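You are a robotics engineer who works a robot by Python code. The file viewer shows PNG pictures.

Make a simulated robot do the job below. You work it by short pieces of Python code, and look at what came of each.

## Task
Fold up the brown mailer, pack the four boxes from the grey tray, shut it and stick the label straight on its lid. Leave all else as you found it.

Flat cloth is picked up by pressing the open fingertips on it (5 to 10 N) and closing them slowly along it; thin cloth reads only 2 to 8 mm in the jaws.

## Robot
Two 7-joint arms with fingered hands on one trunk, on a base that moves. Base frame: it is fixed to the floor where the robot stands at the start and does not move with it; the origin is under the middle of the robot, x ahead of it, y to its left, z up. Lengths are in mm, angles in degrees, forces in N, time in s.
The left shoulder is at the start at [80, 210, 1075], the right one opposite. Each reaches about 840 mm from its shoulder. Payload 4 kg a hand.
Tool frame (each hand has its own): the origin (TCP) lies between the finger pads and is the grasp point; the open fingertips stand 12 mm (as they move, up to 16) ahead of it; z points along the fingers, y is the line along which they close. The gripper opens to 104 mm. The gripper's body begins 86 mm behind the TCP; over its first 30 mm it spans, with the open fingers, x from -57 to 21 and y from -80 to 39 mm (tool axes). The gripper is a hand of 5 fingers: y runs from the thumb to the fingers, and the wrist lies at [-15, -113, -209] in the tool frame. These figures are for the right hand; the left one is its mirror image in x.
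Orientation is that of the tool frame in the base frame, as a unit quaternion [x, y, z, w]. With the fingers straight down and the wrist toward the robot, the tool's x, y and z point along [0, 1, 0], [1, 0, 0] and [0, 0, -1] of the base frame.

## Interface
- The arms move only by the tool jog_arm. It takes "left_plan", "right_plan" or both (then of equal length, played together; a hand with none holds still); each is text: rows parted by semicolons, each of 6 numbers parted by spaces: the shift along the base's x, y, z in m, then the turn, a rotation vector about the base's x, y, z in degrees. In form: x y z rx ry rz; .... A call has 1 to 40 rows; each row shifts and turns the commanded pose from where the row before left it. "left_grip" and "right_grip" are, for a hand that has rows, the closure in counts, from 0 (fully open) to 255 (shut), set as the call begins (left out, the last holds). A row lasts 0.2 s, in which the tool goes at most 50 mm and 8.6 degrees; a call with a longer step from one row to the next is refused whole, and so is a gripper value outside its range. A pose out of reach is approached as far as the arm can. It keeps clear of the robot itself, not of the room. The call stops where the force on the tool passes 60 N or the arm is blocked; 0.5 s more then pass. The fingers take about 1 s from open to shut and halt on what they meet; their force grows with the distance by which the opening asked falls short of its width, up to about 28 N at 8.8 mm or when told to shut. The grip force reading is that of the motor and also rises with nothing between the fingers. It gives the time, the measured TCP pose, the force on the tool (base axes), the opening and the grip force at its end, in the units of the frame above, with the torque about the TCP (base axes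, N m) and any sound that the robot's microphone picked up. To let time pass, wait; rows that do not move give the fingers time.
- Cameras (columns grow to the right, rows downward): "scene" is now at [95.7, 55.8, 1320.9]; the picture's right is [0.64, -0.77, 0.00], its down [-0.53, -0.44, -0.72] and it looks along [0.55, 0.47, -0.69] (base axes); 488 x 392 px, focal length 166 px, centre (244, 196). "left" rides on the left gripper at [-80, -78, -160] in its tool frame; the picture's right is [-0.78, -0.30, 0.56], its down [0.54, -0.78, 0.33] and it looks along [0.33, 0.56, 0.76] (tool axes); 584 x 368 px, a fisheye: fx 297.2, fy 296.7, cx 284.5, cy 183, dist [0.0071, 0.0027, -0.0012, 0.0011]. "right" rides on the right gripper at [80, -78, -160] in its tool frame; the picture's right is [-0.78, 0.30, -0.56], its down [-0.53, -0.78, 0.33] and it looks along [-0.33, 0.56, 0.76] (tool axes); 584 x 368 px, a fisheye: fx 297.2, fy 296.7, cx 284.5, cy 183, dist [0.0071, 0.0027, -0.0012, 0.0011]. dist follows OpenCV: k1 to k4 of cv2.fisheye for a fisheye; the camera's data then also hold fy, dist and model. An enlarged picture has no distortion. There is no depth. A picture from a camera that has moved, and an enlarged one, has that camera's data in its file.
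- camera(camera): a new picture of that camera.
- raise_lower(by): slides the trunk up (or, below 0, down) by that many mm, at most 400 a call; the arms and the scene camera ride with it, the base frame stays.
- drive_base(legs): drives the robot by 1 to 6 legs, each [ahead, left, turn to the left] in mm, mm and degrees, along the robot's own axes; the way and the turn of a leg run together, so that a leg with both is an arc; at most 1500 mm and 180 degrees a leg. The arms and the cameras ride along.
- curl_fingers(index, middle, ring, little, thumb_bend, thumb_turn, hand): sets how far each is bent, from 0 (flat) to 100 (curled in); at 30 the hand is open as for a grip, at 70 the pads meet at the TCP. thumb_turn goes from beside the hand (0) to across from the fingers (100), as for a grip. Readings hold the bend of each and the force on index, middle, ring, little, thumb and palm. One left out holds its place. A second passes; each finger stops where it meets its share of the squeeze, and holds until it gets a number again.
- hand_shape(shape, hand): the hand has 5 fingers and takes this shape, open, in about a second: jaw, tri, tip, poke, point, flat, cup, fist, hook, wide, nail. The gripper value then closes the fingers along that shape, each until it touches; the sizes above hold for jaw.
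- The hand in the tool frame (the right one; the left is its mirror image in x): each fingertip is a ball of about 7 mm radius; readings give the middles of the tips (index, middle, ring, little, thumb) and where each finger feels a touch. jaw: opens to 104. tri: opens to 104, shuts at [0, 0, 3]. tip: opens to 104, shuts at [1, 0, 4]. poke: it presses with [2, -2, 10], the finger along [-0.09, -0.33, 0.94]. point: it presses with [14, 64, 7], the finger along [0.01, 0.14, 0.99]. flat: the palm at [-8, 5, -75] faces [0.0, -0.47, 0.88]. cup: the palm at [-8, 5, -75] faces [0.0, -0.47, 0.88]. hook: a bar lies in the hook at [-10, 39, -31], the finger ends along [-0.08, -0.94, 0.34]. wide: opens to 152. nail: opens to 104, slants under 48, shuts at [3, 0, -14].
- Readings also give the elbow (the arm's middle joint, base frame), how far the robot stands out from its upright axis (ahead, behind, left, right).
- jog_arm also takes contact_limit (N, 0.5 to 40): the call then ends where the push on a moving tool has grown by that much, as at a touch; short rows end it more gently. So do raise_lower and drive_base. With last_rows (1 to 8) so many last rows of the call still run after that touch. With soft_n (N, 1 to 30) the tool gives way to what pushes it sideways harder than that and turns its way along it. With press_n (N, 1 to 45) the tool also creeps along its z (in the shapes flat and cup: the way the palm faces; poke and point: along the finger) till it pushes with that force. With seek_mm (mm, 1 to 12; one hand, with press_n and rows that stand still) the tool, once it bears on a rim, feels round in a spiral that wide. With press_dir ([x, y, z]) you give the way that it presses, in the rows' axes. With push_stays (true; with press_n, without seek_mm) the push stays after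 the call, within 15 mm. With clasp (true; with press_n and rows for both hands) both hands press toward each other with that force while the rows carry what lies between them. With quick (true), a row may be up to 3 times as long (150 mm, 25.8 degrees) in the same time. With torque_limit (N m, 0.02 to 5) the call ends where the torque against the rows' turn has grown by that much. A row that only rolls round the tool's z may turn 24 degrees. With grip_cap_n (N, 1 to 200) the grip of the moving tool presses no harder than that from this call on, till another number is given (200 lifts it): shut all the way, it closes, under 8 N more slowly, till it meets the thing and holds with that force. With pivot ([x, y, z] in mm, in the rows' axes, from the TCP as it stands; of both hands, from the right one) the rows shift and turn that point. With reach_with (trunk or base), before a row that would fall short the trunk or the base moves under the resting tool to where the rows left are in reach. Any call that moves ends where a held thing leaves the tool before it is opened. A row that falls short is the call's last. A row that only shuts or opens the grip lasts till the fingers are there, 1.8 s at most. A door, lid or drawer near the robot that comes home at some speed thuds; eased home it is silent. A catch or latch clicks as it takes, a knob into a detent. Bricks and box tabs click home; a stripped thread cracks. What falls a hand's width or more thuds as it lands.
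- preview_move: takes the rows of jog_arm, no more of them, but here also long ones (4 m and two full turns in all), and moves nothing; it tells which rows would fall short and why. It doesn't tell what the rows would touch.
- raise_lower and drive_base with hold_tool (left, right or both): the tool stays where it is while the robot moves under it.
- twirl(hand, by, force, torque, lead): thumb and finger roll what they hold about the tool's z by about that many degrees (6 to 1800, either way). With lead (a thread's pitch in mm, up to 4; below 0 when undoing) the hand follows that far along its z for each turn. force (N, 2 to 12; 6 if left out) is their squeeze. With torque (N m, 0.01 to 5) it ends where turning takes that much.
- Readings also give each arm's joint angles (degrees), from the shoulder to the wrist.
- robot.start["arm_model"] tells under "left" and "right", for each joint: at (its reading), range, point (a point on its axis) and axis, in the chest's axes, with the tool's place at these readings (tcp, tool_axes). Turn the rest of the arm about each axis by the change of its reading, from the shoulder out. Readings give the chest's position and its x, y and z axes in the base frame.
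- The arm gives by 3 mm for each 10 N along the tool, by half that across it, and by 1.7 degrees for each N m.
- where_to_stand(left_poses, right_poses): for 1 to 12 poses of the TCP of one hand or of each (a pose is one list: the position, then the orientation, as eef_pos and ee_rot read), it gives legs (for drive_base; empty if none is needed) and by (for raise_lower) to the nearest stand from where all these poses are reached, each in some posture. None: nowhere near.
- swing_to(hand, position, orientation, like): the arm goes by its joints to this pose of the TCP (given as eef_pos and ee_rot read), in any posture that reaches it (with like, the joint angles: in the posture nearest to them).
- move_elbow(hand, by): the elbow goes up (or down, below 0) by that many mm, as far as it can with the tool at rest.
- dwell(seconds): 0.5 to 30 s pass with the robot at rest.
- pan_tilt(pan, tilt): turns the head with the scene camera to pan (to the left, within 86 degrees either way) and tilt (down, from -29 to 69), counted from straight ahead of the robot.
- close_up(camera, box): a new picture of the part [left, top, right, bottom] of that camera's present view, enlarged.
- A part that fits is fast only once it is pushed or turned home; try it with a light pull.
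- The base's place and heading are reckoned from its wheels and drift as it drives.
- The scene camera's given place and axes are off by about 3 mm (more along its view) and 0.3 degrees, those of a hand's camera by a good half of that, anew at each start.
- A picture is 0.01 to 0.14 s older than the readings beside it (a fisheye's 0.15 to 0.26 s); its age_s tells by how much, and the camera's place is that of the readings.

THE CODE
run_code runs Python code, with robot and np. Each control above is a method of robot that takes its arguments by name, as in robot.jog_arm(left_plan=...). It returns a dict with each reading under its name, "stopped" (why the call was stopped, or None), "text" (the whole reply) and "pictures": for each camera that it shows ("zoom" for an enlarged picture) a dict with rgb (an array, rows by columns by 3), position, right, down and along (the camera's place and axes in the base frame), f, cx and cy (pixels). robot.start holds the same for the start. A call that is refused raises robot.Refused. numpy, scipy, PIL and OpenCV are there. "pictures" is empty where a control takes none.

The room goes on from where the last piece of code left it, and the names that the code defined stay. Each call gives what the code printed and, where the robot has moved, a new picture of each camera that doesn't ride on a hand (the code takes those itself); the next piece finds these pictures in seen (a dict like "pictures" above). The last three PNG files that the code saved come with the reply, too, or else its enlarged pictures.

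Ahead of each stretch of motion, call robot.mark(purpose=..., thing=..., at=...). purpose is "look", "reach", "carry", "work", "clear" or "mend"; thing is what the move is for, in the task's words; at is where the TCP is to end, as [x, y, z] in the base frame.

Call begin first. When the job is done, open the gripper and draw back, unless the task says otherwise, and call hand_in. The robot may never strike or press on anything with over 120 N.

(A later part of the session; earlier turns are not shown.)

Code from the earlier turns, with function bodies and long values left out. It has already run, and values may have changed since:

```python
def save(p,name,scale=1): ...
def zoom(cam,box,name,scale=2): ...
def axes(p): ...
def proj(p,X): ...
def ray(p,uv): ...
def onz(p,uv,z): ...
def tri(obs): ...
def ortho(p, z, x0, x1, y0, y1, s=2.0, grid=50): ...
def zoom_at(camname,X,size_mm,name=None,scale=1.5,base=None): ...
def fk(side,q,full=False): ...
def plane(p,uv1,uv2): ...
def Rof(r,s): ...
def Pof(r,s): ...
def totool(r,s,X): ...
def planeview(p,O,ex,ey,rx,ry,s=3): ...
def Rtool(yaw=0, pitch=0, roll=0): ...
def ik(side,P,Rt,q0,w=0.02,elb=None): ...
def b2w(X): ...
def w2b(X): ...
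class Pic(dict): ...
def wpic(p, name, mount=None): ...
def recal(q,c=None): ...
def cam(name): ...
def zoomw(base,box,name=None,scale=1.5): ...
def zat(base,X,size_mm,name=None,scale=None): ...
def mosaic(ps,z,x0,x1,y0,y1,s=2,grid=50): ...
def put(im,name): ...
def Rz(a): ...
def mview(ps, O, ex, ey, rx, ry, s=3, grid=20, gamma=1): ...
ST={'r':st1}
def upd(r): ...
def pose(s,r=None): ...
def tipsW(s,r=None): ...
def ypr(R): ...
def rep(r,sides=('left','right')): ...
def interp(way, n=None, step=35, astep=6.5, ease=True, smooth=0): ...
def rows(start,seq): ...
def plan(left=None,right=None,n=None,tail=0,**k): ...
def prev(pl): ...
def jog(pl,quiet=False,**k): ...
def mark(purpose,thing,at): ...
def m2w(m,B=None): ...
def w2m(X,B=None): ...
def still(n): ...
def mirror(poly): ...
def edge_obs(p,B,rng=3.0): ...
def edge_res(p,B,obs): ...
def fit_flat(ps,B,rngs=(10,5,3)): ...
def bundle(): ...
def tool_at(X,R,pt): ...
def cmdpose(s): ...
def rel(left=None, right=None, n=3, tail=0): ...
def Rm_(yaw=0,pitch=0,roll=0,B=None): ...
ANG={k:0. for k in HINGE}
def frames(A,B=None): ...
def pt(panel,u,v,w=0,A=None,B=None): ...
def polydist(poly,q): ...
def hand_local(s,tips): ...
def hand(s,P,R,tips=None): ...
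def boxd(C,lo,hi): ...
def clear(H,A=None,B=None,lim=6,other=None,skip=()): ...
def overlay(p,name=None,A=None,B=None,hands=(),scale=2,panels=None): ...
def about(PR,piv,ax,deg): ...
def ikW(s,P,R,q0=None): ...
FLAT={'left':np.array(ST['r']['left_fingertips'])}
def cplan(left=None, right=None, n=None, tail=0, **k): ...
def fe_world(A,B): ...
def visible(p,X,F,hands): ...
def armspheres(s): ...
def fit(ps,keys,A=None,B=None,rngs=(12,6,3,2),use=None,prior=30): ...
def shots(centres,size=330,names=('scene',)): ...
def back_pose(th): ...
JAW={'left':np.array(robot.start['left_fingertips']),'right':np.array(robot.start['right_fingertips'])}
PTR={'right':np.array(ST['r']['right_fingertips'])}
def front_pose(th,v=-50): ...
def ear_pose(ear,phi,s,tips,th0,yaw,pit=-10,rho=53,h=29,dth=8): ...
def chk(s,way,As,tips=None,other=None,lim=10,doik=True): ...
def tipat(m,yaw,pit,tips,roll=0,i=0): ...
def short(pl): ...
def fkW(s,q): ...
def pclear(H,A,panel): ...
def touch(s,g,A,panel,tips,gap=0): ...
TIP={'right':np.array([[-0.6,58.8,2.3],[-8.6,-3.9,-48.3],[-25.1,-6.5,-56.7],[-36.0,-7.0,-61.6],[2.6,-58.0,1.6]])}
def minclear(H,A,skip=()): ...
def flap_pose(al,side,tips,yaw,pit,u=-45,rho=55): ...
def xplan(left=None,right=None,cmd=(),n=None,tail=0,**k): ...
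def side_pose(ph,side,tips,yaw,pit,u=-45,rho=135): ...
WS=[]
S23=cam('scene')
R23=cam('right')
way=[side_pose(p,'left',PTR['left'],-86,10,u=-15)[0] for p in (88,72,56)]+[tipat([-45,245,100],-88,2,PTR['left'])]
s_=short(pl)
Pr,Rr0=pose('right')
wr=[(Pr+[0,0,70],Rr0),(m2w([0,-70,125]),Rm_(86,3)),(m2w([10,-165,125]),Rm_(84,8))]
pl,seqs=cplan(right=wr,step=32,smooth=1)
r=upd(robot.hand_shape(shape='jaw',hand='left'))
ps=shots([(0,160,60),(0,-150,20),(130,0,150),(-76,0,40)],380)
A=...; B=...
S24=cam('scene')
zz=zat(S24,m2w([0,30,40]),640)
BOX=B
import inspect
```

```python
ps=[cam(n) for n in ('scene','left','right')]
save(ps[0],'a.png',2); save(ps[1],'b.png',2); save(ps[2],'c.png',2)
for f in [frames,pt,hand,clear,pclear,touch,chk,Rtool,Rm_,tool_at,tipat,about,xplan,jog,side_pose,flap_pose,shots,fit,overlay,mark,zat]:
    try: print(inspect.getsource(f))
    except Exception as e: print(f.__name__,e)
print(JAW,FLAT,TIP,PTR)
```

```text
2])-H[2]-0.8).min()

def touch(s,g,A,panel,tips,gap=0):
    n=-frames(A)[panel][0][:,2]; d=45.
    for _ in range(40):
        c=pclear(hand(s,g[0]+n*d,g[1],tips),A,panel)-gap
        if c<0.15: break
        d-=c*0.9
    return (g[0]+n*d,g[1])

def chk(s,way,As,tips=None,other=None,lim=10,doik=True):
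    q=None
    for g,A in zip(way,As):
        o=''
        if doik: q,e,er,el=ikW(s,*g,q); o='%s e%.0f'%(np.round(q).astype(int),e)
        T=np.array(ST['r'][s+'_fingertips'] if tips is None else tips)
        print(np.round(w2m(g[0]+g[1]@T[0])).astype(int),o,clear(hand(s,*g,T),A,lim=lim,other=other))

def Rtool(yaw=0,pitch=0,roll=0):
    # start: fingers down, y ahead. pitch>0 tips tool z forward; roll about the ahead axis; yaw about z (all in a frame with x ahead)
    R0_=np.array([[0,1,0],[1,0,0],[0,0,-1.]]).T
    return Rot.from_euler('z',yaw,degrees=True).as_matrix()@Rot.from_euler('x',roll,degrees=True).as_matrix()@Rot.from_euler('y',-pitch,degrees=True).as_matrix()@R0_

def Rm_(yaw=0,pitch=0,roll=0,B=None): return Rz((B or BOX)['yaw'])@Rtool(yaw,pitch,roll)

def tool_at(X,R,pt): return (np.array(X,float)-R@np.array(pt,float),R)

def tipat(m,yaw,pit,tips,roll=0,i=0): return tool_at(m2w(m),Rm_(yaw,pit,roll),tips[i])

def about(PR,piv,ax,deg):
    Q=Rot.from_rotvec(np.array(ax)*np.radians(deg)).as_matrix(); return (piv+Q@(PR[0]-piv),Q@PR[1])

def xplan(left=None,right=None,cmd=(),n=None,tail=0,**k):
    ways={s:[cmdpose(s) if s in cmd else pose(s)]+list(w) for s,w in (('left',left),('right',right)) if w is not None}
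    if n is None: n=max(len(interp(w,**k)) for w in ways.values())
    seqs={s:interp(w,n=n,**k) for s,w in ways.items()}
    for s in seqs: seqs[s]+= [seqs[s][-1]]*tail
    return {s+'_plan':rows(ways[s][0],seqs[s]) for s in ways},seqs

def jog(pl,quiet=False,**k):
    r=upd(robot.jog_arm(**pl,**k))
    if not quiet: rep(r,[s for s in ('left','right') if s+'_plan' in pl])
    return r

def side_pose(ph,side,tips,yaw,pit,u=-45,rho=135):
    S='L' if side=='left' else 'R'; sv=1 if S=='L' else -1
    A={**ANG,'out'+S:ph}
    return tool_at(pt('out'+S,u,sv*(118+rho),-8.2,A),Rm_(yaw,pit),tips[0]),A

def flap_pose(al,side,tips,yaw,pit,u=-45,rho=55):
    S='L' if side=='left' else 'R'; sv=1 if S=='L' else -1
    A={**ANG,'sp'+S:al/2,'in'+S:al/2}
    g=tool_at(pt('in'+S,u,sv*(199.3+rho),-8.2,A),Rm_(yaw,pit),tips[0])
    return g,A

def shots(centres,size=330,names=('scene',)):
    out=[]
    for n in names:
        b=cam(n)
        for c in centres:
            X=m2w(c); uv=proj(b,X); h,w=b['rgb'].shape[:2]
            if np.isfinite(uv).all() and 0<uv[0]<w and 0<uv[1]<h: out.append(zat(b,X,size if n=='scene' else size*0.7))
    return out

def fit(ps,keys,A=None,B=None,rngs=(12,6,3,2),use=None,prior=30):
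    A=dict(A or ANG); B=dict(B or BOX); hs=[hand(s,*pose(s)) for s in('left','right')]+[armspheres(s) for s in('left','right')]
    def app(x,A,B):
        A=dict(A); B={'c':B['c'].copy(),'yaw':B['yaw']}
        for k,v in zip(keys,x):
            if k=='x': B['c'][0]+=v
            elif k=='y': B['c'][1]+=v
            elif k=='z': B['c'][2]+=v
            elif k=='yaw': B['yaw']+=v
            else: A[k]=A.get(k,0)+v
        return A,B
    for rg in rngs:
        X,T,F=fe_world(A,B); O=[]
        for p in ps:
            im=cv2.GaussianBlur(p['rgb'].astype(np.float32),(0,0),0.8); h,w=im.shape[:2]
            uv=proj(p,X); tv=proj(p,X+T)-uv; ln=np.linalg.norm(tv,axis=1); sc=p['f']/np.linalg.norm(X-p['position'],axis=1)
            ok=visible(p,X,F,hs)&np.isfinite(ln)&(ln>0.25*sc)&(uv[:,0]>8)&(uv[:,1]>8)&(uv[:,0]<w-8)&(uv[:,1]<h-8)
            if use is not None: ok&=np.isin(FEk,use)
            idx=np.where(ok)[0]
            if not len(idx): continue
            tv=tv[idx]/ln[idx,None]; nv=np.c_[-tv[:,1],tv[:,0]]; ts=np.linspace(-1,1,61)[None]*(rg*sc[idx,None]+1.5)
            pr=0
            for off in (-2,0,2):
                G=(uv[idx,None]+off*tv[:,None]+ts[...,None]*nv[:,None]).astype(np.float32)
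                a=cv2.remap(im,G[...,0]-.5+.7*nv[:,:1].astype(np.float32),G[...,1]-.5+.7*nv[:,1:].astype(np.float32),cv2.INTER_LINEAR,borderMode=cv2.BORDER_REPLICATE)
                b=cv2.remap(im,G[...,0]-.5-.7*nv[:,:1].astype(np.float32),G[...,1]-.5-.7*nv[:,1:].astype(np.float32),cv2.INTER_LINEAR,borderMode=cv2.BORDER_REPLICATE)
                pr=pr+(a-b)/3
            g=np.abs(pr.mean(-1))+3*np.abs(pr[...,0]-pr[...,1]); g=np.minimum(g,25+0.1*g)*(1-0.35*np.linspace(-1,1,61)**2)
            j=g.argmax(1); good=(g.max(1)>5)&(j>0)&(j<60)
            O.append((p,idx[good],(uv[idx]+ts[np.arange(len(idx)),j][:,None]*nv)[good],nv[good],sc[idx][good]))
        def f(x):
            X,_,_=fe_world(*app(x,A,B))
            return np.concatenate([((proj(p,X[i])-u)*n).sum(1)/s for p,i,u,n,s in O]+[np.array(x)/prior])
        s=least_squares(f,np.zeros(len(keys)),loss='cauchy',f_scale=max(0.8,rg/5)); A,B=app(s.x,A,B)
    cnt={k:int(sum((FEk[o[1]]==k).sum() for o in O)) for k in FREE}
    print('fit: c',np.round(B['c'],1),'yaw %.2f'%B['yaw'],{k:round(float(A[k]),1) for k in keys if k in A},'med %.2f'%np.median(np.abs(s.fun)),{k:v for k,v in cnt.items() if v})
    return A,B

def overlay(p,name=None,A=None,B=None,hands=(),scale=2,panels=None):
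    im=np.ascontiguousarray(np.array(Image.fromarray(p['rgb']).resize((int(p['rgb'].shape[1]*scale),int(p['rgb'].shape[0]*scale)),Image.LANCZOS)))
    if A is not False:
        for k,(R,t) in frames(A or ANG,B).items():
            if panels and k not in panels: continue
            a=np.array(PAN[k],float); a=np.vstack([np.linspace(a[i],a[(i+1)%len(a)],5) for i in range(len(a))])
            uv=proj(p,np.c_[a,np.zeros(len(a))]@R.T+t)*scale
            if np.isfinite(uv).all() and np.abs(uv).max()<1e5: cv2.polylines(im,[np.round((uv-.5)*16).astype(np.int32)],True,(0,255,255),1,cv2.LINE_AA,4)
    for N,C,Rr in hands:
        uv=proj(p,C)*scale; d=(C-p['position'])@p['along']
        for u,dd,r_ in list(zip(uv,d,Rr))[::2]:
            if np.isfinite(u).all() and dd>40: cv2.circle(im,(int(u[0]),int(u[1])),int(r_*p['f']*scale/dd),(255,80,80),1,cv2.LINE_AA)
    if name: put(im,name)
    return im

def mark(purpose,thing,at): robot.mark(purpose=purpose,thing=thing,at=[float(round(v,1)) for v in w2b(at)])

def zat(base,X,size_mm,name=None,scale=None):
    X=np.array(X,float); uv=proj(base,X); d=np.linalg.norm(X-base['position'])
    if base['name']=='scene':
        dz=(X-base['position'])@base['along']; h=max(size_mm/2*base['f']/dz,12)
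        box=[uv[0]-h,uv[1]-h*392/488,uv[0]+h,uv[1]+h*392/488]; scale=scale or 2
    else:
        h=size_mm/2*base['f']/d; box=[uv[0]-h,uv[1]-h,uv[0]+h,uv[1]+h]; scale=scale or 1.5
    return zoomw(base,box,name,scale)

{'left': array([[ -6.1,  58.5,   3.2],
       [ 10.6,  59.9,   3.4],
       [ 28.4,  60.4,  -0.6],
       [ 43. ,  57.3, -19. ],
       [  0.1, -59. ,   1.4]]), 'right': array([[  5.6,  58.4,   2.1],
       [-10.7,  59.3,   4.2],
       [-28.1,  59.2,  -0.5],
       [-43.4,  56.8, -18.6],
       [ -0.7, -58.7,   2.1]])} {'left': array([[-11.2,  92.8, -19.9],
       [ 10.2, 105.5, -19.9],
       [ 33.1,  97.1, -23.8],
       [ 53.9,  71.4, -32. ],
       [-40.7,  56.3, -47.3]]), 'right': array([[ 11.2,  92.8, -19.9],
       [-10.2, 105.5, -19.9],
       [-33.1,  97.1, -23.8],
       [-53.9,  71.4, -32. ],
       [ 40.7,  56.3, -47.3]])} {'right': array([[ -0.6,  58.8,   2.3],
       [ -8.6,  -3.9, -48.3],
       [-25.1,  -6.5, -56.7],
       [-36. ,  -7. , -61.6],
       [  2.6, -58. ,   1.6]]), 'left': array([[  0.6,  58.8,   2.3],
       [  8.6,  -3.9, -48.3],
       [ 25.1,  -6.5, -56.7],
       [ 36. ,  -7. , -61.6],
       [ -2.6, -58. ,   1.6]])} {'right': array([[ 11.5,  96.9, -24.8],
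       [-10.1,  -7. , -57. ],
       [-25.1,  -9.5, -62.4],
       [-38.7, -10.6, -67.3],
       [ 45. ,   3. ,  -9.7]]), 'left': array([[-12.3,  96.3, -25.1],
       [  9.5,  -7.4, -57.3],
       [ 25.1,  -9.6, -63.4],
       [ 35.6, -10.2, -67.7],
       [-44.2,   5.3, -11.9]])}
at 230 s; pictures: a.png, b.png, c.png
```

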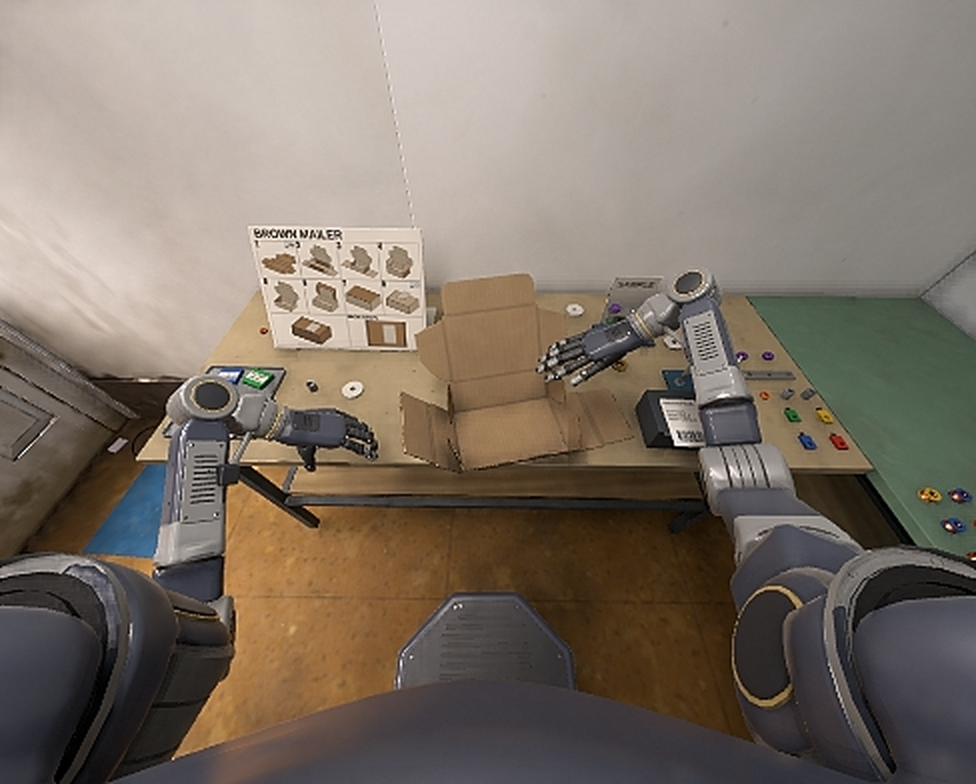

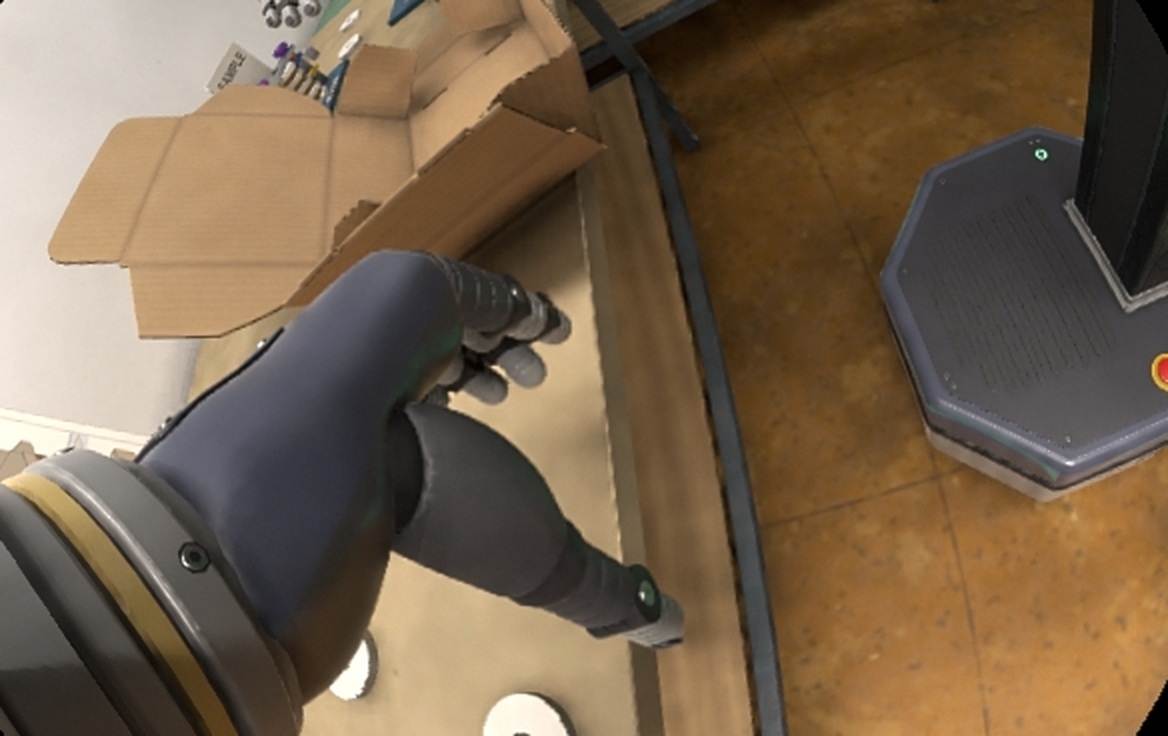

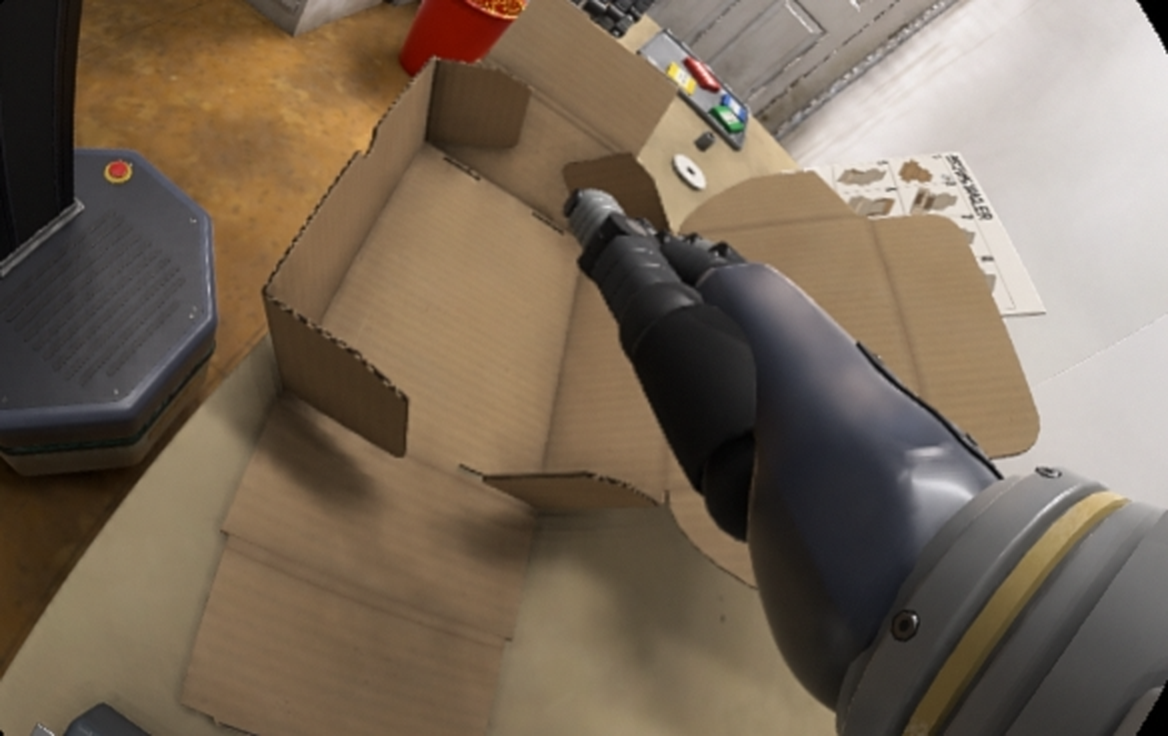

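```python
for s in ('left','right'): print(s,np.round(ST['r'][s+'_fingertips'],1).tolist())
N,C,Rr=hand_local('right',ST['r']['right_fingertips'])
for n in dict.fromkeys(N):
    idx=[i for i,x in enumerate(N) if x==n]
    print(n,len(idx),np.round(C[idx[0]]),np.round(C[idx[-1]]),Rr[idx[0]],Rr[idx[-1]])
b=cam('scene')
z=zat(b,m2w([20,-120,90]),380)
overlay(z,'a.png',hands=[hand('right',*pose('right'))],scale=2)
z=zat(b,m2w([-40,220,60]),420)
overlay(z,'b.png',hands=[hand('left',*pose('left'))],scale=2)
overlay(cam('right'),'c.png',hands=[hand('right',*pose('right'))],scale=2)
```

```text
left [[-6.0, 58.5, 3.9], [11.8, 58.7, 4.9], [26.3, 58.1, 1.4], [42.9, 55.9, -17.9], [-1.9, -58.6, 1.9]]
right [[10.7, 92.5, -19.7], [-11.3, 106.1, -18.3], [-31.9, 98.0, -24.2], [-55.3, 75.7, -35.6], [41.0, 56.8, -47.6]]
index 13 [  7.  27. -69.] [ 10.  87. -23.] 9.5 7.469230769230769
index_tip 1 [ 11.  92. -20.] [ 11.  92. -20.] 7.3 7.3
middle 15 [-10.  33. -73.] [-11. 101. -22.] 9.5 7.446666666666667
middle_tip 1 [-11. 106. -18.] [-11. 106. -18.] 7.3 7.3
ring 14 [-29.  28. -72.] [-32.  93. -28.] 9.5 7.457142857142856
ring_tip 1 [-32.  98. -24.] [-32.  98. -24.] 7.3 7.3
little 11 [-46.  18. -72.] [-54.  70. -39.] 9.5 7.5
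little_tip 1 [-55.  76. -36.] [-55.  76. -36.] 7.3 7.3
thumb 17 [  8. -32. -96.] [ 39.  52. -50.] 14.0 8.352941176470589
thumb_tip 1 [ 41.  57. -48.] [ 41.  57. -48.] 8.0 8.0
palm 59 [  7.  23. -73.] [ -30.  -48. -122.] 12.0 17.0
wrist 13 [ -15.  -58. -136.] [ -15. -113. -209.] 33.0 58.0
cam 11 [  84.  -85. -170.] [  70.  -85. -170.] 27.0 10.0
at 230 s; pictures: a.png, b.png, c.png
```

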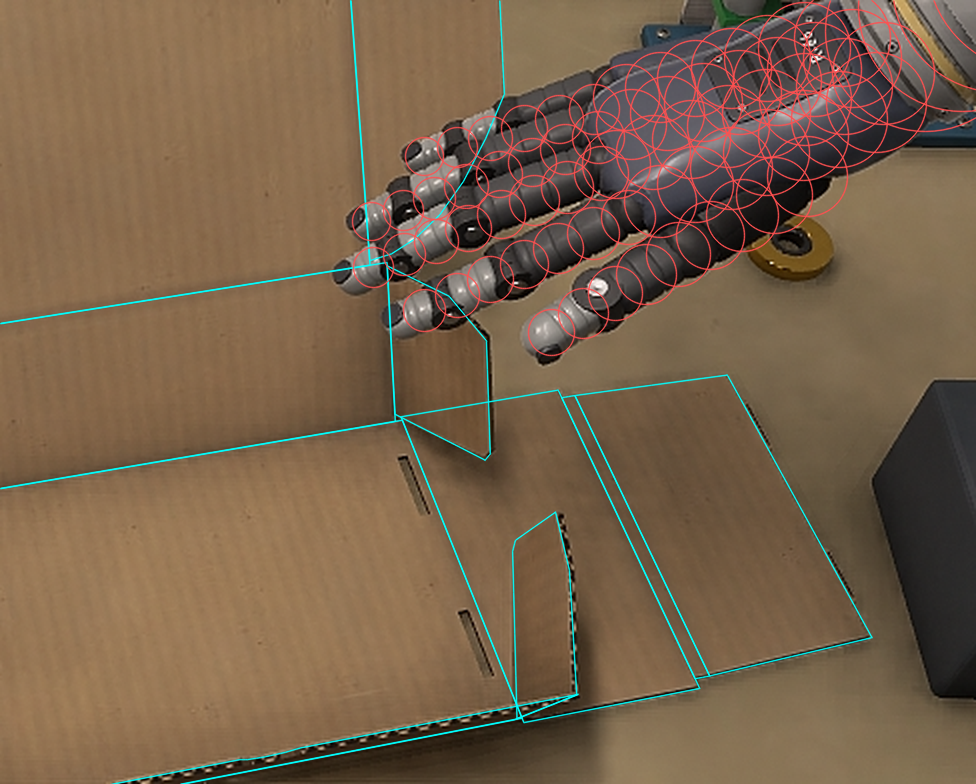

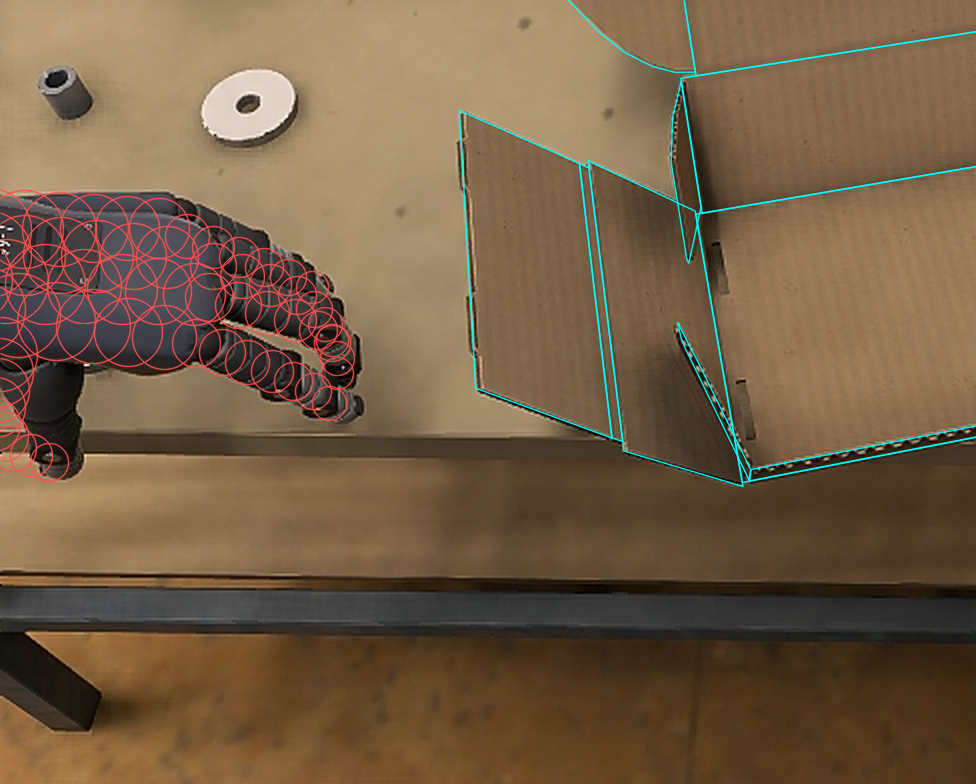

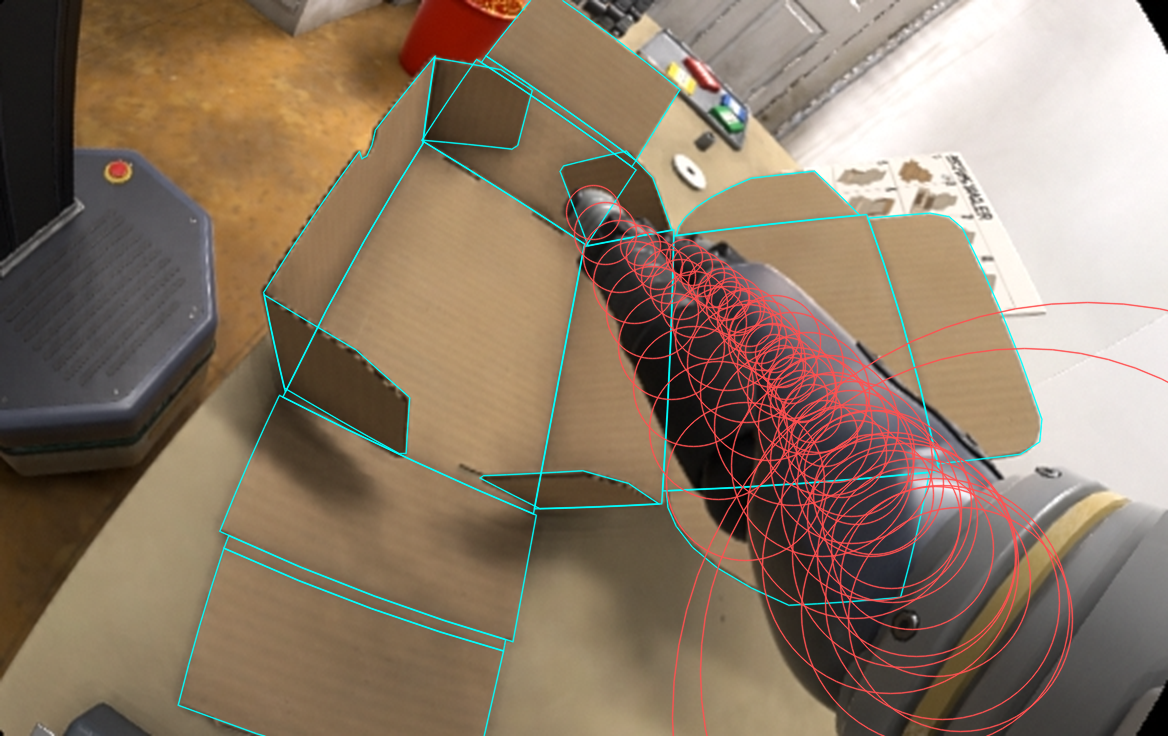

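```python
RT=np.array(ST['r']['right_fingertips']); LT=np.array(ST['r']['left_fingertips'])
N,C,Rr=hand_local('right',RT)
for pit in (20,24,28,32):
    R=Rtool(90,pit,0); Cw=C@R.T
    i0=[i for i,n in enumerate(N) if n=='little'][5]
    print('pit',pit,'ref',np.round(C[i0]))
    for dv in (-15,0,10):
        o=''
        for nm in ('thumb','index','middle','ring','little'):
            idx=np.array([i for i,n in enumerate(N) if n.startswith(nm)])
            d=Cw[idx,1]-(Cw[i0,1]+dv); ok=np.abs(d)<Rr[idx]
            if ok.any():
                hh=Cw[idx,2][ok]-np.sqrt(Rr[idx][ok]**2-d[ok]**2); j=hh.argmin()
                o+=' %s u%.0f h%.1f;'%(nm,Cw[idx,0][ok][j]-Cw[i0,0],hh[j]-Cw[i0,2])
        print('  dv',dv,o)
print(Rtool(90,28,20).round(2))
```

```text
pit 20 ref [-50.  44. -55.]
  dv -15  thumb u-82 h-8.4; index u-58 h-4.3; middle u-40 h2.6; ring u-21 h-0.8; little u-2 h-5.8;
  dv 0  thumb u-87 h-9.6; index u-58 h-8.7; middle u-40 h-1.6; ring u-20 h-4.5; little u0 h-8.5;
  dv 10  thumb u-89 h-10.4; index u-59 h-11.0; middle u-40 h-4.5; ring u-20 h-6.4; little u2 h-10.4;
pit 24 ref [-50.  44. -55.]
  dv -15  thumb u-82 h-9.4; index u-58 h-5.4; middle u-40 h1.5; ring u-21 h-1.9; little u-2 h-6.7;
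  dv 0  thumb u-87 h-9.3; index u-58 h-8.5; middle u-40 h-1.6; ring u-20 h-4.4; little u0 h-8.5;
  dv 10  thumb u-89 h-9.8; index u-59 h-10.3; middle u-40 h-3.7; ring u-20 h-5.5; little u2 h-9.6;
pit 28 ref [-50.  44. -55.]
  dv -15  thumb u-82 h-10.5; index u-58 h-6.4; middle u-40 h0.4; ring u-21 h-3.0; little u-2 h-7.6;
  dv 0  thumb u-85 h-9.4; index u-58 h-8.2; middle u-40 h-1.6; ring u-20 h-4.3; little u0 h-8.5;
  dv 10  thumb u-89 h-9.2; index u-59 h-9.7; middle u-40 h-3.0; ring u-20 h-4.8; little u2 h-8.7;
pit 32 ref [-50.  44. -55.]
  dv -15  thumb u-82 h-11.5; index u-58 h-7.5; middle u-40 h-0.7; ring u-21 h-4.0; little u-2 h-8.5;
  dv 0  thumb u-85 h-9.6; index u-58 h-8.0; middle u-40 h-1.6; ring u-20 h-4.3; little u0 h-8.5;
  dv 10  thumb u-89 h-8.6; index u-59 h-9.0; middle u-40 h-2.3; ring u-20 h-4.2; little u2 h-7.8;
[[-0.94  0.16 -0.3 ]
 [ 0.    0.88  0.47]
 [ 0.34  0.44 -0.83]]
at 230 s; pictures: none, as the robot has not moved
```

```python
LP=np.array([-50.,44,-55])  # little finger contact centre (tool)
def rg(th,s=37,pit=26,k=0.85,dn=0,yaw=90,A0=None):
    A_={**(A0 or ANG),'back':th}
    X=pt('earBR',146.6+8.5+dn,-(114.7+s),0,A_)
    return tool_at(X,Rm_(yaw,pit,k*(90-th)),LP),A_
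def lg(th,v=-88,h=56,yaw=-85,pit=0,roll=-0,gap=0,A0=None):
    A_={**(A0 or ANG),'front':th}
    g=tool_at(pt('front',-76-h,v,-8.2,A_),Rm_(yaw,pit,roll),LT[3])
    return touch('left',g,A_,'front',LT,gap),A_
print(Rtool(-90,0,15).round(2))
for roll in (0,12):
  for f in np.linspace(0,1,4):
    tb=57.2+f*(90-57.2); tf=68.9+f*(91-68.9)
    A_={**ANG,'back':tb,'front':tf}
    gr,_=rg(tb); gl,_=lg(tf,roll=roll)
    Hl=hand('left',*gl,LT); Hr=hand('right',*gr,RT)
    q,e,er,el=ikW('right',*gr,None); q2,e2,er2,el2=ikW('left',*gl,None)
    print('f %.2f'%f,'R',np.round(gr[0]),np.round(q),round(e),clear(Hr,A_,lim=14,other=Hl))
    print('     L',np.round(gl[0]),np.round(w2m(gl[0])),np.round(q2),round(e2),np.round(el2),clear(Hl,A_,lim=14))
print(ST['r']['left_joint angles'],ST['r']['right_joint angles'])
print({s:[j['range'] for j in robot.start['arm_model'][s]['joints']] if 'joints' in robot.start['arm_model'][s] else list(robot.start['arm_model'][s]) for s in('left','right')})
```

```text
[[ 0.97  0.    0.26]
 [ 0.   -1.    0.  ]
 [ 0.26  0.   -0.97]]
f 0.00 R [ 538. -187.  830.] [   2.   84.  -34.    2.   79. -110. -120.] 173 earBR:little -0;
     L [ 349. -120.  810.] [-159.  -36.   28.] [ 11.  29. -70.  95.  34. -67. -10.] 0 [214. 255. 930.] front:little 0;
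f 0.33 R [ 528. -189.  819.] [  10.   76.  -31.    2.   79. -107. -119.] 99 earBR:little -0;
     L [ 358. -119.  814.] [-150.  -36.   32.] [ 11.  31. -70.  94.  36. -67. -10.] 0 [224. 257. 936.] front:little 0;
f 0.67 R [ 521. -190.  806.] [  19.   63.  -35.    5.   85. -105. -116.] 0 earBR:little -0;
     L [ 367. -117.  818.] [-141.  -36.   36.] [ 11.  33. -70.  93.  38. -67. -10.] 0 [231. 259. 940.] front:little 0;
f 1.00 R [ 516. -191.  792.] [  28.   55.  -49.   23.   98. -100. -117.] 0 earFR:thumb -2; earBR:little -0; other:thumb_tip 28;
     L [ 377. -115.  819.] [-131.  -36.   37.] [ 11.  34. -69.  92.  40. -67. -11.] 0 [238. 260. 944.] front:little 0;
f 0.00 R [ 538. -187.  830.] [   2.   84.  -34.    2.   79. -110. -120.] 173 earBR:little -0;
     L [ 358. -118.  803.] [-150.  -36.   21.] [  8.  22. -69.  98.  17. -67. -12.] 0 [185. 244. 916.] front:little 0;
f 0.33 R [ 528. -189.  819.] [  10.   76.  -31.    2.   79. -107. -119.] 99 earBR:little -0;
     L [ 366. -116.  807.] [-141.  -36.   25.] [  8.  24. -68.  97.  19. -67. -12.] 0 [192. 245. 919.] front:little 0;
f 0.67 R [ 521. -190.  806.] [  19.   63.  -35.    5.   85. -105. -116.] 0 earBR:little -0;
     L [ 374. -115.  810.] [-133.  -36.   28.] [  8.  25. -68.  97.  20. -67. -13.] 0 [198. 245. 921.] front:little_tip 0;
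f 1.00 R [ 516. -191.  792.] [  28.   55.  -49.   23.   98. -100. -117.] 0 earFR:thumb -2; earBR:little -0; other:thumb_tip 29;
     L [ 381. -113.  811.] [-126.  -36.   29.] [  9.  27. -68.  96.  21. -67. -13.] 0 [204. 247. 924.] front:little_tip 0;
[72.2, 31.6, -56.4, 94.6, 67.9, -103.8, -73.6] [31.1, 56.6, -34.4, 53.5, 75.0, -105.6, -86.8]
{'left': ['at', 'range', 'point', 'axis', 'slides', 'tcp', 'tool_axes'], 'right': ['at', 'range', 'point', 'axis', 'slides', 'tcp', 'tool_axes']}
at 230 s; pictures: none, as the robot has not moved
```

```python
am=robot.start['arm_model']; print(am['right']['range'],am['left']['range'],am['right']['slides'])
print(np.round(b2w(ST['r']['chest position']) if 'chest position' in ST['r'] else 0),[k for k in ST['r'] if 'chest' in k])
for yaw in (65,72,80):
  for pit in (16,22,28):
    o=''
    for tb in (57.2,73,90):
        A_={**ANG,'back':tb,'front':68.9+(tb-57.2)*0.66}
        gr,_=rg(tb,yaw=yaw,pit=pit,k=0.8); Hr=hand('right',*gr,RT)
        q,e,er,el=ikW('right',*gr,None)
        o+='\n    %s e%.0f %s'%(np.round(q).astype(int),e,clear(Hr,A_,lim=14))
    print(yaw,pit,o)
```

```text
[[-107.0, 107.0], [-66.0, 124.0], [-147.0, 147.0], [2.0, 147.0], [-164.0, 164.0], [-115.0, 115.0], [-172.0, 172.0]] [[-107.0, 107.0], [-66.0, 124.0], [-147.0, 147.0], [2.0, 147.0], [-164.0, 164.0], [-115.0, 115.0], [-172.0, 172.0]] [False, False, False, False, False, False, False]
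[   2.    1. 1195.] ['chest position', 'chest axes']
65 16 
    [ 30  55 -51  35  97 -92 -71] e0 back:little_tip 9; lid:little_tip 9; earBR:little -0;
    [ 41  48 -57  53  93 -84 -74] e0 back:little_tip 8; lid:little_tip 8; dustR:little 13; earBR:little -0;
    [ 50  38 -57  66  83 -79 -82] e0 back:little_tip 8; lid:little_tip 9; dustR:little 14; earFR:thumb 4; earBR:little -1;
65 22 
    [ 30  52 -46  35  97 -91 -73] e0 back:little_tip 11; lid:little_tip 9; earBR:little -0;
    [ 40  45 -52  51  94 -84 -78] e0 back:little_tip 8; lid:little_tip 8; dustR:little 13; earBR:little -0;
    [ 48  36 -52  62  87 -80 -88] e0 back:little_tip 8; lid:little_tip 8; dustR:little 13; earFR:thumb 0; earBR:little -0;
65 28 
    [ 30  49 -41  35  97 -91 -75] e0 back:little_tip 13; lid:little_tip 10; earBR:little -0;
    [ 39  42 -47  49  96 -85 -82] e0 back:little_tip 9; lid:little_tip 8; dustR:little 14; earBR:little -0;
    [ 46  34 -48  58  90 -81 -93] e0 back:little_tip 8; lid:little_tip 7; dustR:little 13; earFR:thumb -3; earBR:little -0; dispenser:wrist 8;
72 16 
    [ 23  61 -47  21  94 -98 -81] e0 back:little_tip 12; lid:little_tip 12; earBR:little -0;
    [ 37  53 -58  44  97 -89 -82] e0 back:little_tip 12; lid:little_tip 12; earBR:little -0;
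    [ 47  44 -59  59  90 -82 -89] e0 back:little_tip 12; lid:little_tip 12; earFR:thumb 3; earBR:little -1;
72 22 
    [ 24  58 -42  21  95 -98 -82] e0 back:little_tip 13; lid:little_tip 13; earBR:little -0;
    [ 36  50 -53  42  98 -90 -85] e0 back:little_tip 12; lid:little_tip 12; earBR:little -0;
    [ 45  42 -55  54  93 -84 -94] e0 back:little_tip 12; lid:little_tip 12; earFR:thumb 0; earBR:little -0;
72 28 
    [ 24  56 -37  20  95 -98 -84] e0 lid:little_tip 13; earBR:little -0;
    [ 35  48 -48  39  99 -91 -89] e0 back:little_tip 13; lid:little_tip 12; earBR:little -0;
    [ 43  41 -50  50  96 -86 -99] e0 back:little_tip 12; lid:little_tip 11; earFR:thumb -2; earBR:little -0; dispenser:wrist 8;
80 16 
    [  12   73  -30    2   76 -103 -100] e50 earBR:little -0;
    [ 31  58 -57  32  98 -95 -92] e0 earBR:little -0;
    [ 42  50 -61  49  95 -87 -97] e0 earFR:thumb 1; earBR:little -0;
80 22 
    [  13   72  -27    2   78 -103 -102] e57 earBR:little -0;
    [ 29  56 -52  28  99 -97 -95] e0 earBR:little -0;
    [  40   48  -56   44   98  -89 -102] e0 earFR:thumb -1; earBR:little -0;
80 28 
    [  14   71  -23    2   79 -104 -103] e64 earBR:little -0;
    [ 28  55 -45  24  98 -99 -98] e0 earBR:little -0;
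    [  37   47  -51   38   99  -92 -107] e0 earFR:thumb -2; earBR:little -0; dispenser:wrist 8;
at 230 s; pictures: none, as the robot has not moved
```

```python
kw=dict(yaw=72,pit=22,k=0.8,s=37)
gr0,_=rg(ANG['back'],dn=7,**kw)
gl0,_=lg(ANG['front'],gap=5,roll=6)
Pl,Rl=pose('left'); print(np.round(w2m(Pl)),np.round(w2m(gl0[0])))
wl=[(m2w([-50,310,135]),Rm_(-88,0,0)),(m2w([-85,170,150]),Rm_(-87,0,2)),(m2w([-150,30,105]),Rm_(-85,0,5)),(gl0[0]+Rz(BOX['yaw'])@[-6,8,25],gl0[1]),gl0]
Pr,Rr_=pose('right')
wr=[(gr0[0]+[0,0,30],gr0[1]),gr0]
pl,seqs=plan(left=wl,right=wr,smooth=1,step=32)
print(len(seqs['left']))
for i in range(0,len(seqs['left']),2):
    Hl=hand('left',*seqs['left'][i],LT); Hr=hand('right',*seqs['right'][i],RT)
    print(i,np.round(w2m(seqs['left'][i][0])),'L',clear(Hl,lim=15,other=Hr),'R',clear(Hr,lim=12))
print(short(pl))
```

```text
[-35. 341.  70.] [-160.  -36.   22.]
21
0 [-36. 340.  74.] L  R 
2 [-41. 331. 105.] L  R 
4 [-52. 303. 137.] L  R 
6 [-65. 250. 146.] L  R 
8 [-80. 187. 150.] L  R 
10 [-100.  132.  146.] L  R 
12 [-127.   81.  130.] L  R 
14 [-149.   33.  106.] L  R 
16 [-162.  -13.   70.] L  R 
18 [-164.  -32.   36.] L front:little 9; R 
20 [-160.  -36.   22.] L front:little 5; R earBR:little 7;
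every row is in reach
at 230 s; pictures: scene
```

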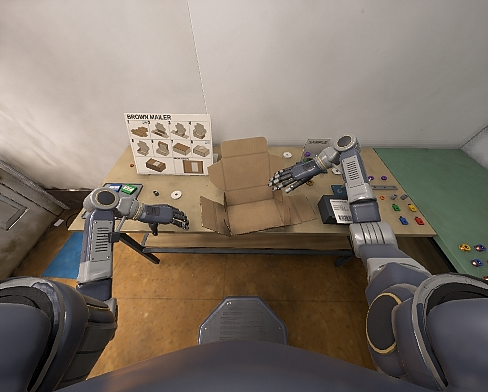

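```python
mark('reach','front wall and right ears of the mailer',gr0[0])
r=jog(pl)
print(np.round(pose('left')[0]-gl0[0],1),np.round(pose('right')[0]-gr0[0],1))
b=cam('scene'); z=zat(b,m2w([0,-90,60]),380)
Hl=hand('left',*pose('left')); Hr=hand('right',*pose('right'))
overlay(z,'a.png',hands=[],scale=2)
overlay(cam('right'),'b.png',scale=2); overlay(cam('left'),'c.png',scale=2)
print(clear(Hl,lim=15),'|',clear(Hr,lim=15))
```

```text
t 235.5 stopped: None
  left P [ 347.2 -120.2  803.1] ypr [-73.4   0.2   5.7] F [1.2 0.6 0.5] T [0.01 0.03 0.  ] w 96.8 ff [0.0, 0.0, 0.1, 0.0, 0.1, 0.0] q [ 13.  31. -79.  97.  27. -64.  -4.] elb [221. 266. 937.]
  right P [ 533.6 -168.9  835.2] ypr [83.6 22.2 26.2] F [0.6 0.8 0.5] T [ 0.05 -0.    0.02] w 0.0 ff [0.0, 0.1, 0.0, 0.0, 0.0, 0.0] q [  22.   57.  -28.   22.   82. -101.  -82.] elb [ 298. -306. 1016.]
   left joints allow a turn about the tool's z of : [160.0, -110.0]
   right joints allow a turn about the tool's z of : [190.0, -10.0]
[-1.2  0.1 -1.1] [-2.9 -1.7  0.6]
front:little 6; | earBR:little 6;
at 237 s; pictures: scene, a.png, b.png, c.png
```

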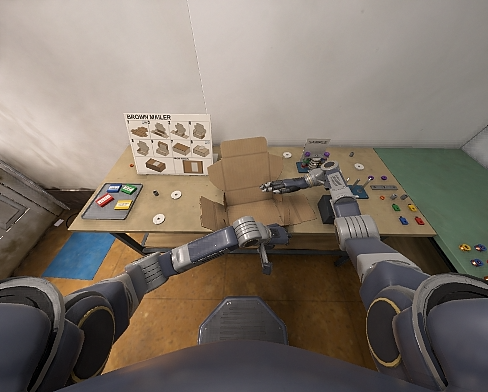

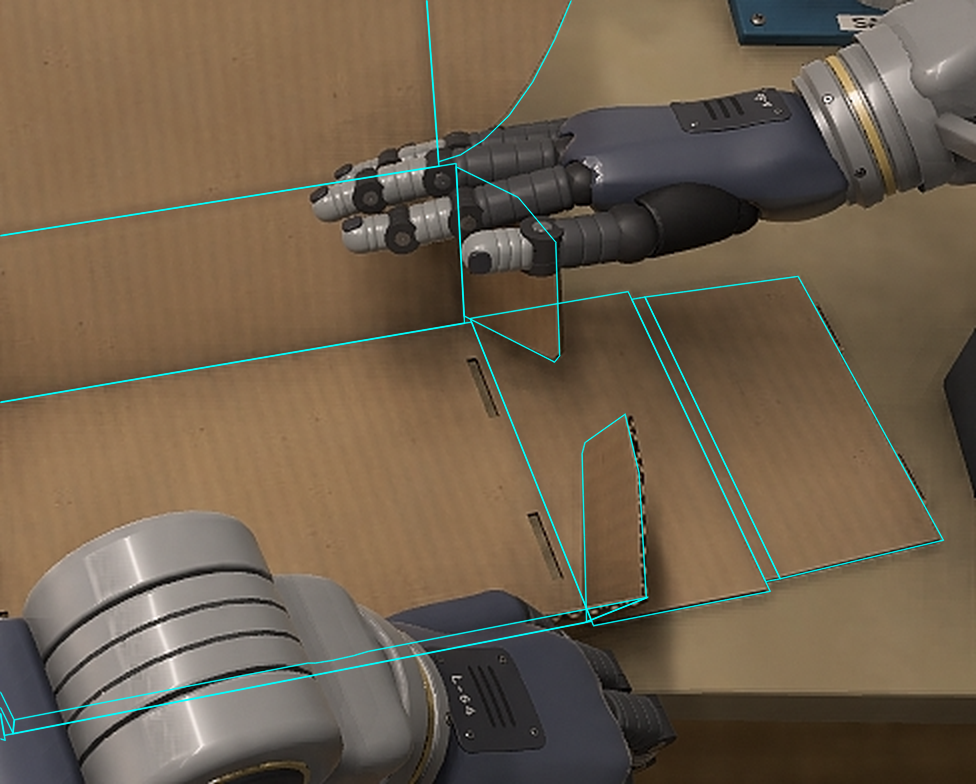

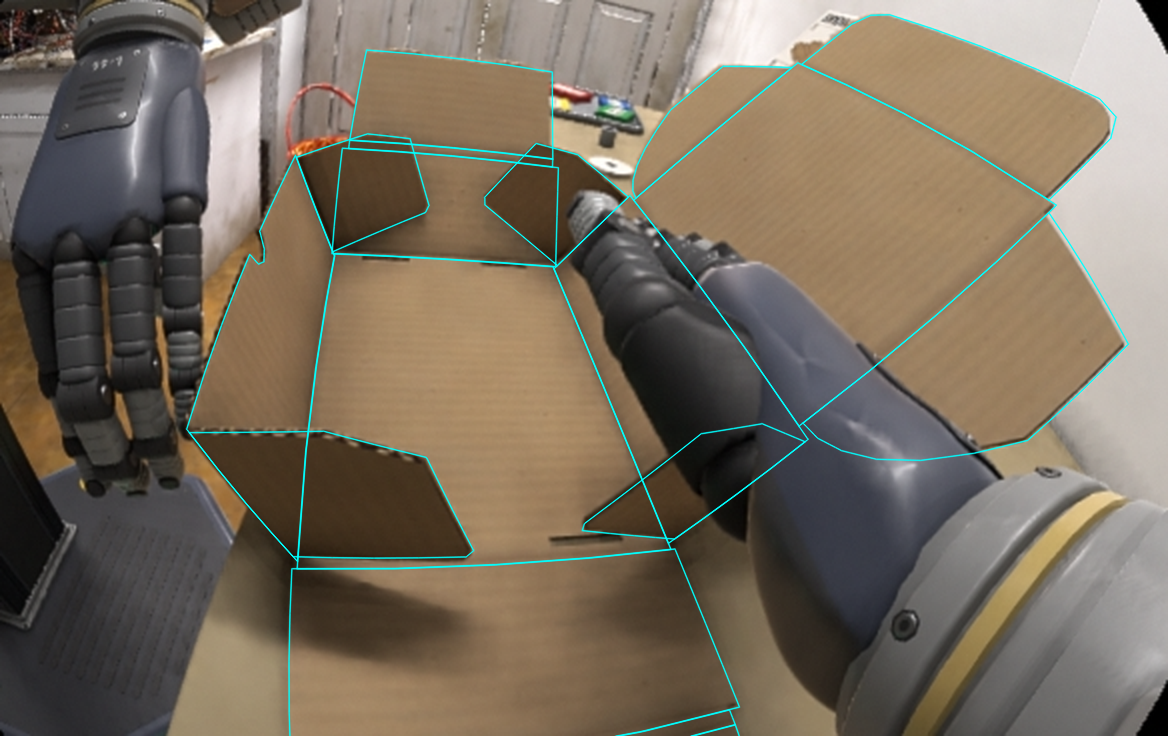

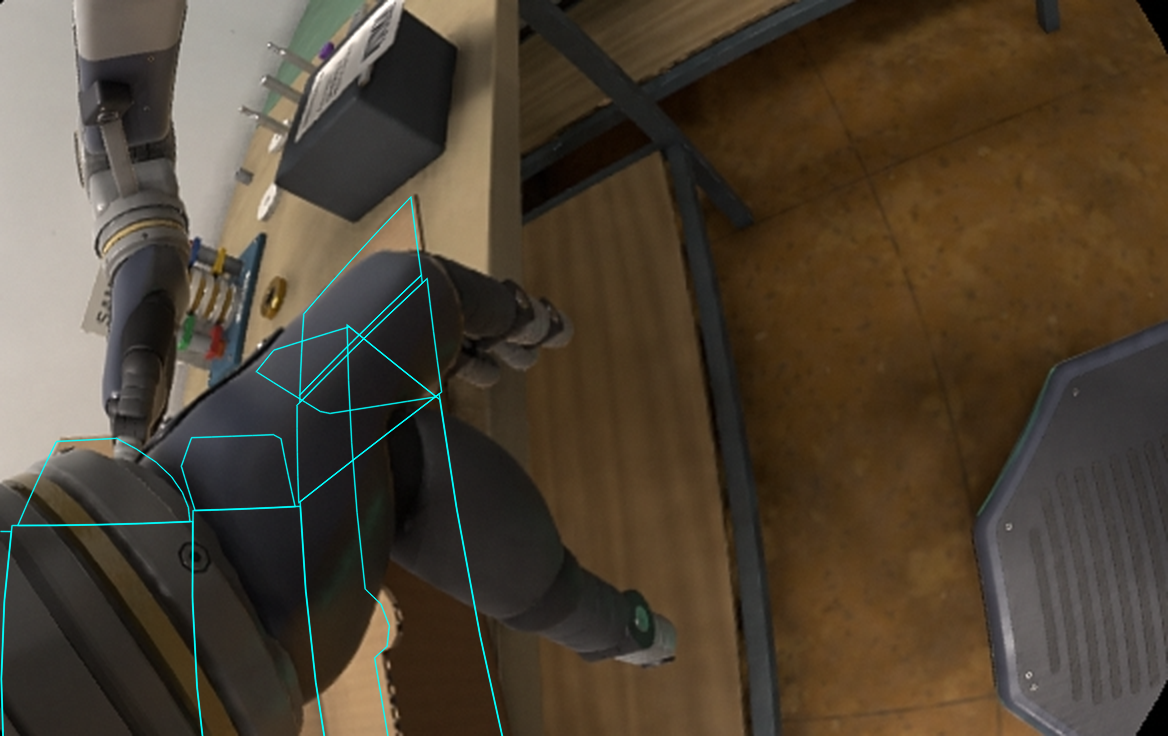

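```python
TB0,TF0=ANG['back'],ANG['front']
def both(f):
    gr,_=rg(TB0+f*(90-TB0),dn=-1.5-1.5*f,**kw); gl,_=lg(TF0+f*(91-TF0),gap=-0.5,roll=6)
    return gl,gr
W_=[both(f) for f in (0,0.2,0.4,0.62)]
pl,seqs=xplan(left=[w[0] for w in W_],right=[w[1] for w in W_],cmd=('right','left'),n=10)
mark('work','front and back walls of the mailer',W_[-1][1][0])
r=jog(pl)
def look(keys,centres=([0,0,50],),size=330,names=('scene','right'),use=None,rngs=(12,6,3,2),A0=None,B0=None):
    ps=[]
    for n in names:
        b=cam(n)
        if n=='scene': ps+=[zat(b,m2w(c),size) for c in centres]
        else: ps.append(b)
    A,B=fit(ps,keys,A=A0,B=B0,use=use,rngs=rngs)
    return ps,A,B
A0={**ANG,'back':TB0+0.62*(90-TB0)-2,'front':TF0+0.62*(91-TF0)}
ps,A,B=look(['x','y','yaw','front','back','lid','outL','earFL','earBL','earFR','earBR'],centres=([0,60,40],[0,-100,40]),A0=A0)
overlay(ps[0],'a.png',A,B); overlay(ps[1],'b.png',A,B); overlay(ps[2],'c.png',A,B)
```

```text
t 241.0 stopped: None
  left P [ 370.4 -116.   813.4] ypr [-73.5  -0.2   6.9] F [1.4 0.3 0.7] T [-0.01 -0.02 -0.03] w 96.8 ff [0.0, 0.0, 0.0, 0.3, 0.1, 0.0] q [ 12.  34. -77.  96.  30. -65.  -6.] elb [237. 263. 943.]
  right P [ 514.9 -175.4  806.9] ypr [83.2 22.7 10.5] F [-0.  -0.1  0.1] T [-0.01  0.04  0.  ] w 0.0 ff [0.0, 0.0, 0.0, 0.0, 0.0, 0.0] q [ 32.  42. -31.  46.  80. -95. -87.] elb [ 233. -320.  961.]
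   left joints allow a turn about the tool's z of : [170.0, -110.0]
   right joints allow a turn about the tool's z of : [240.0, -40.0]
fit: c [506.5 -52.  782. ] yaw 12.72 {'front': 77.8, 'back': 66.9, 'lid': 19.3, 'outL': 47.5, 'earFL': 75.5, 'earBL': 79.8, 'earFR': 76.9, 'earBR': 82.3} med 0.57 {'front': 10, 'tuck': 4, 'dustL': 14, 'earFL': 13, 'earBL': 32, 'outL': 8, 'inL': 18, 'base': 35, 'dustR': 1, 'earFR': 27, 'earBR': 6, 'outR': 17, 'inR': 13}
at 241 s; pictures: scene, a.png, b.png, c.png
```

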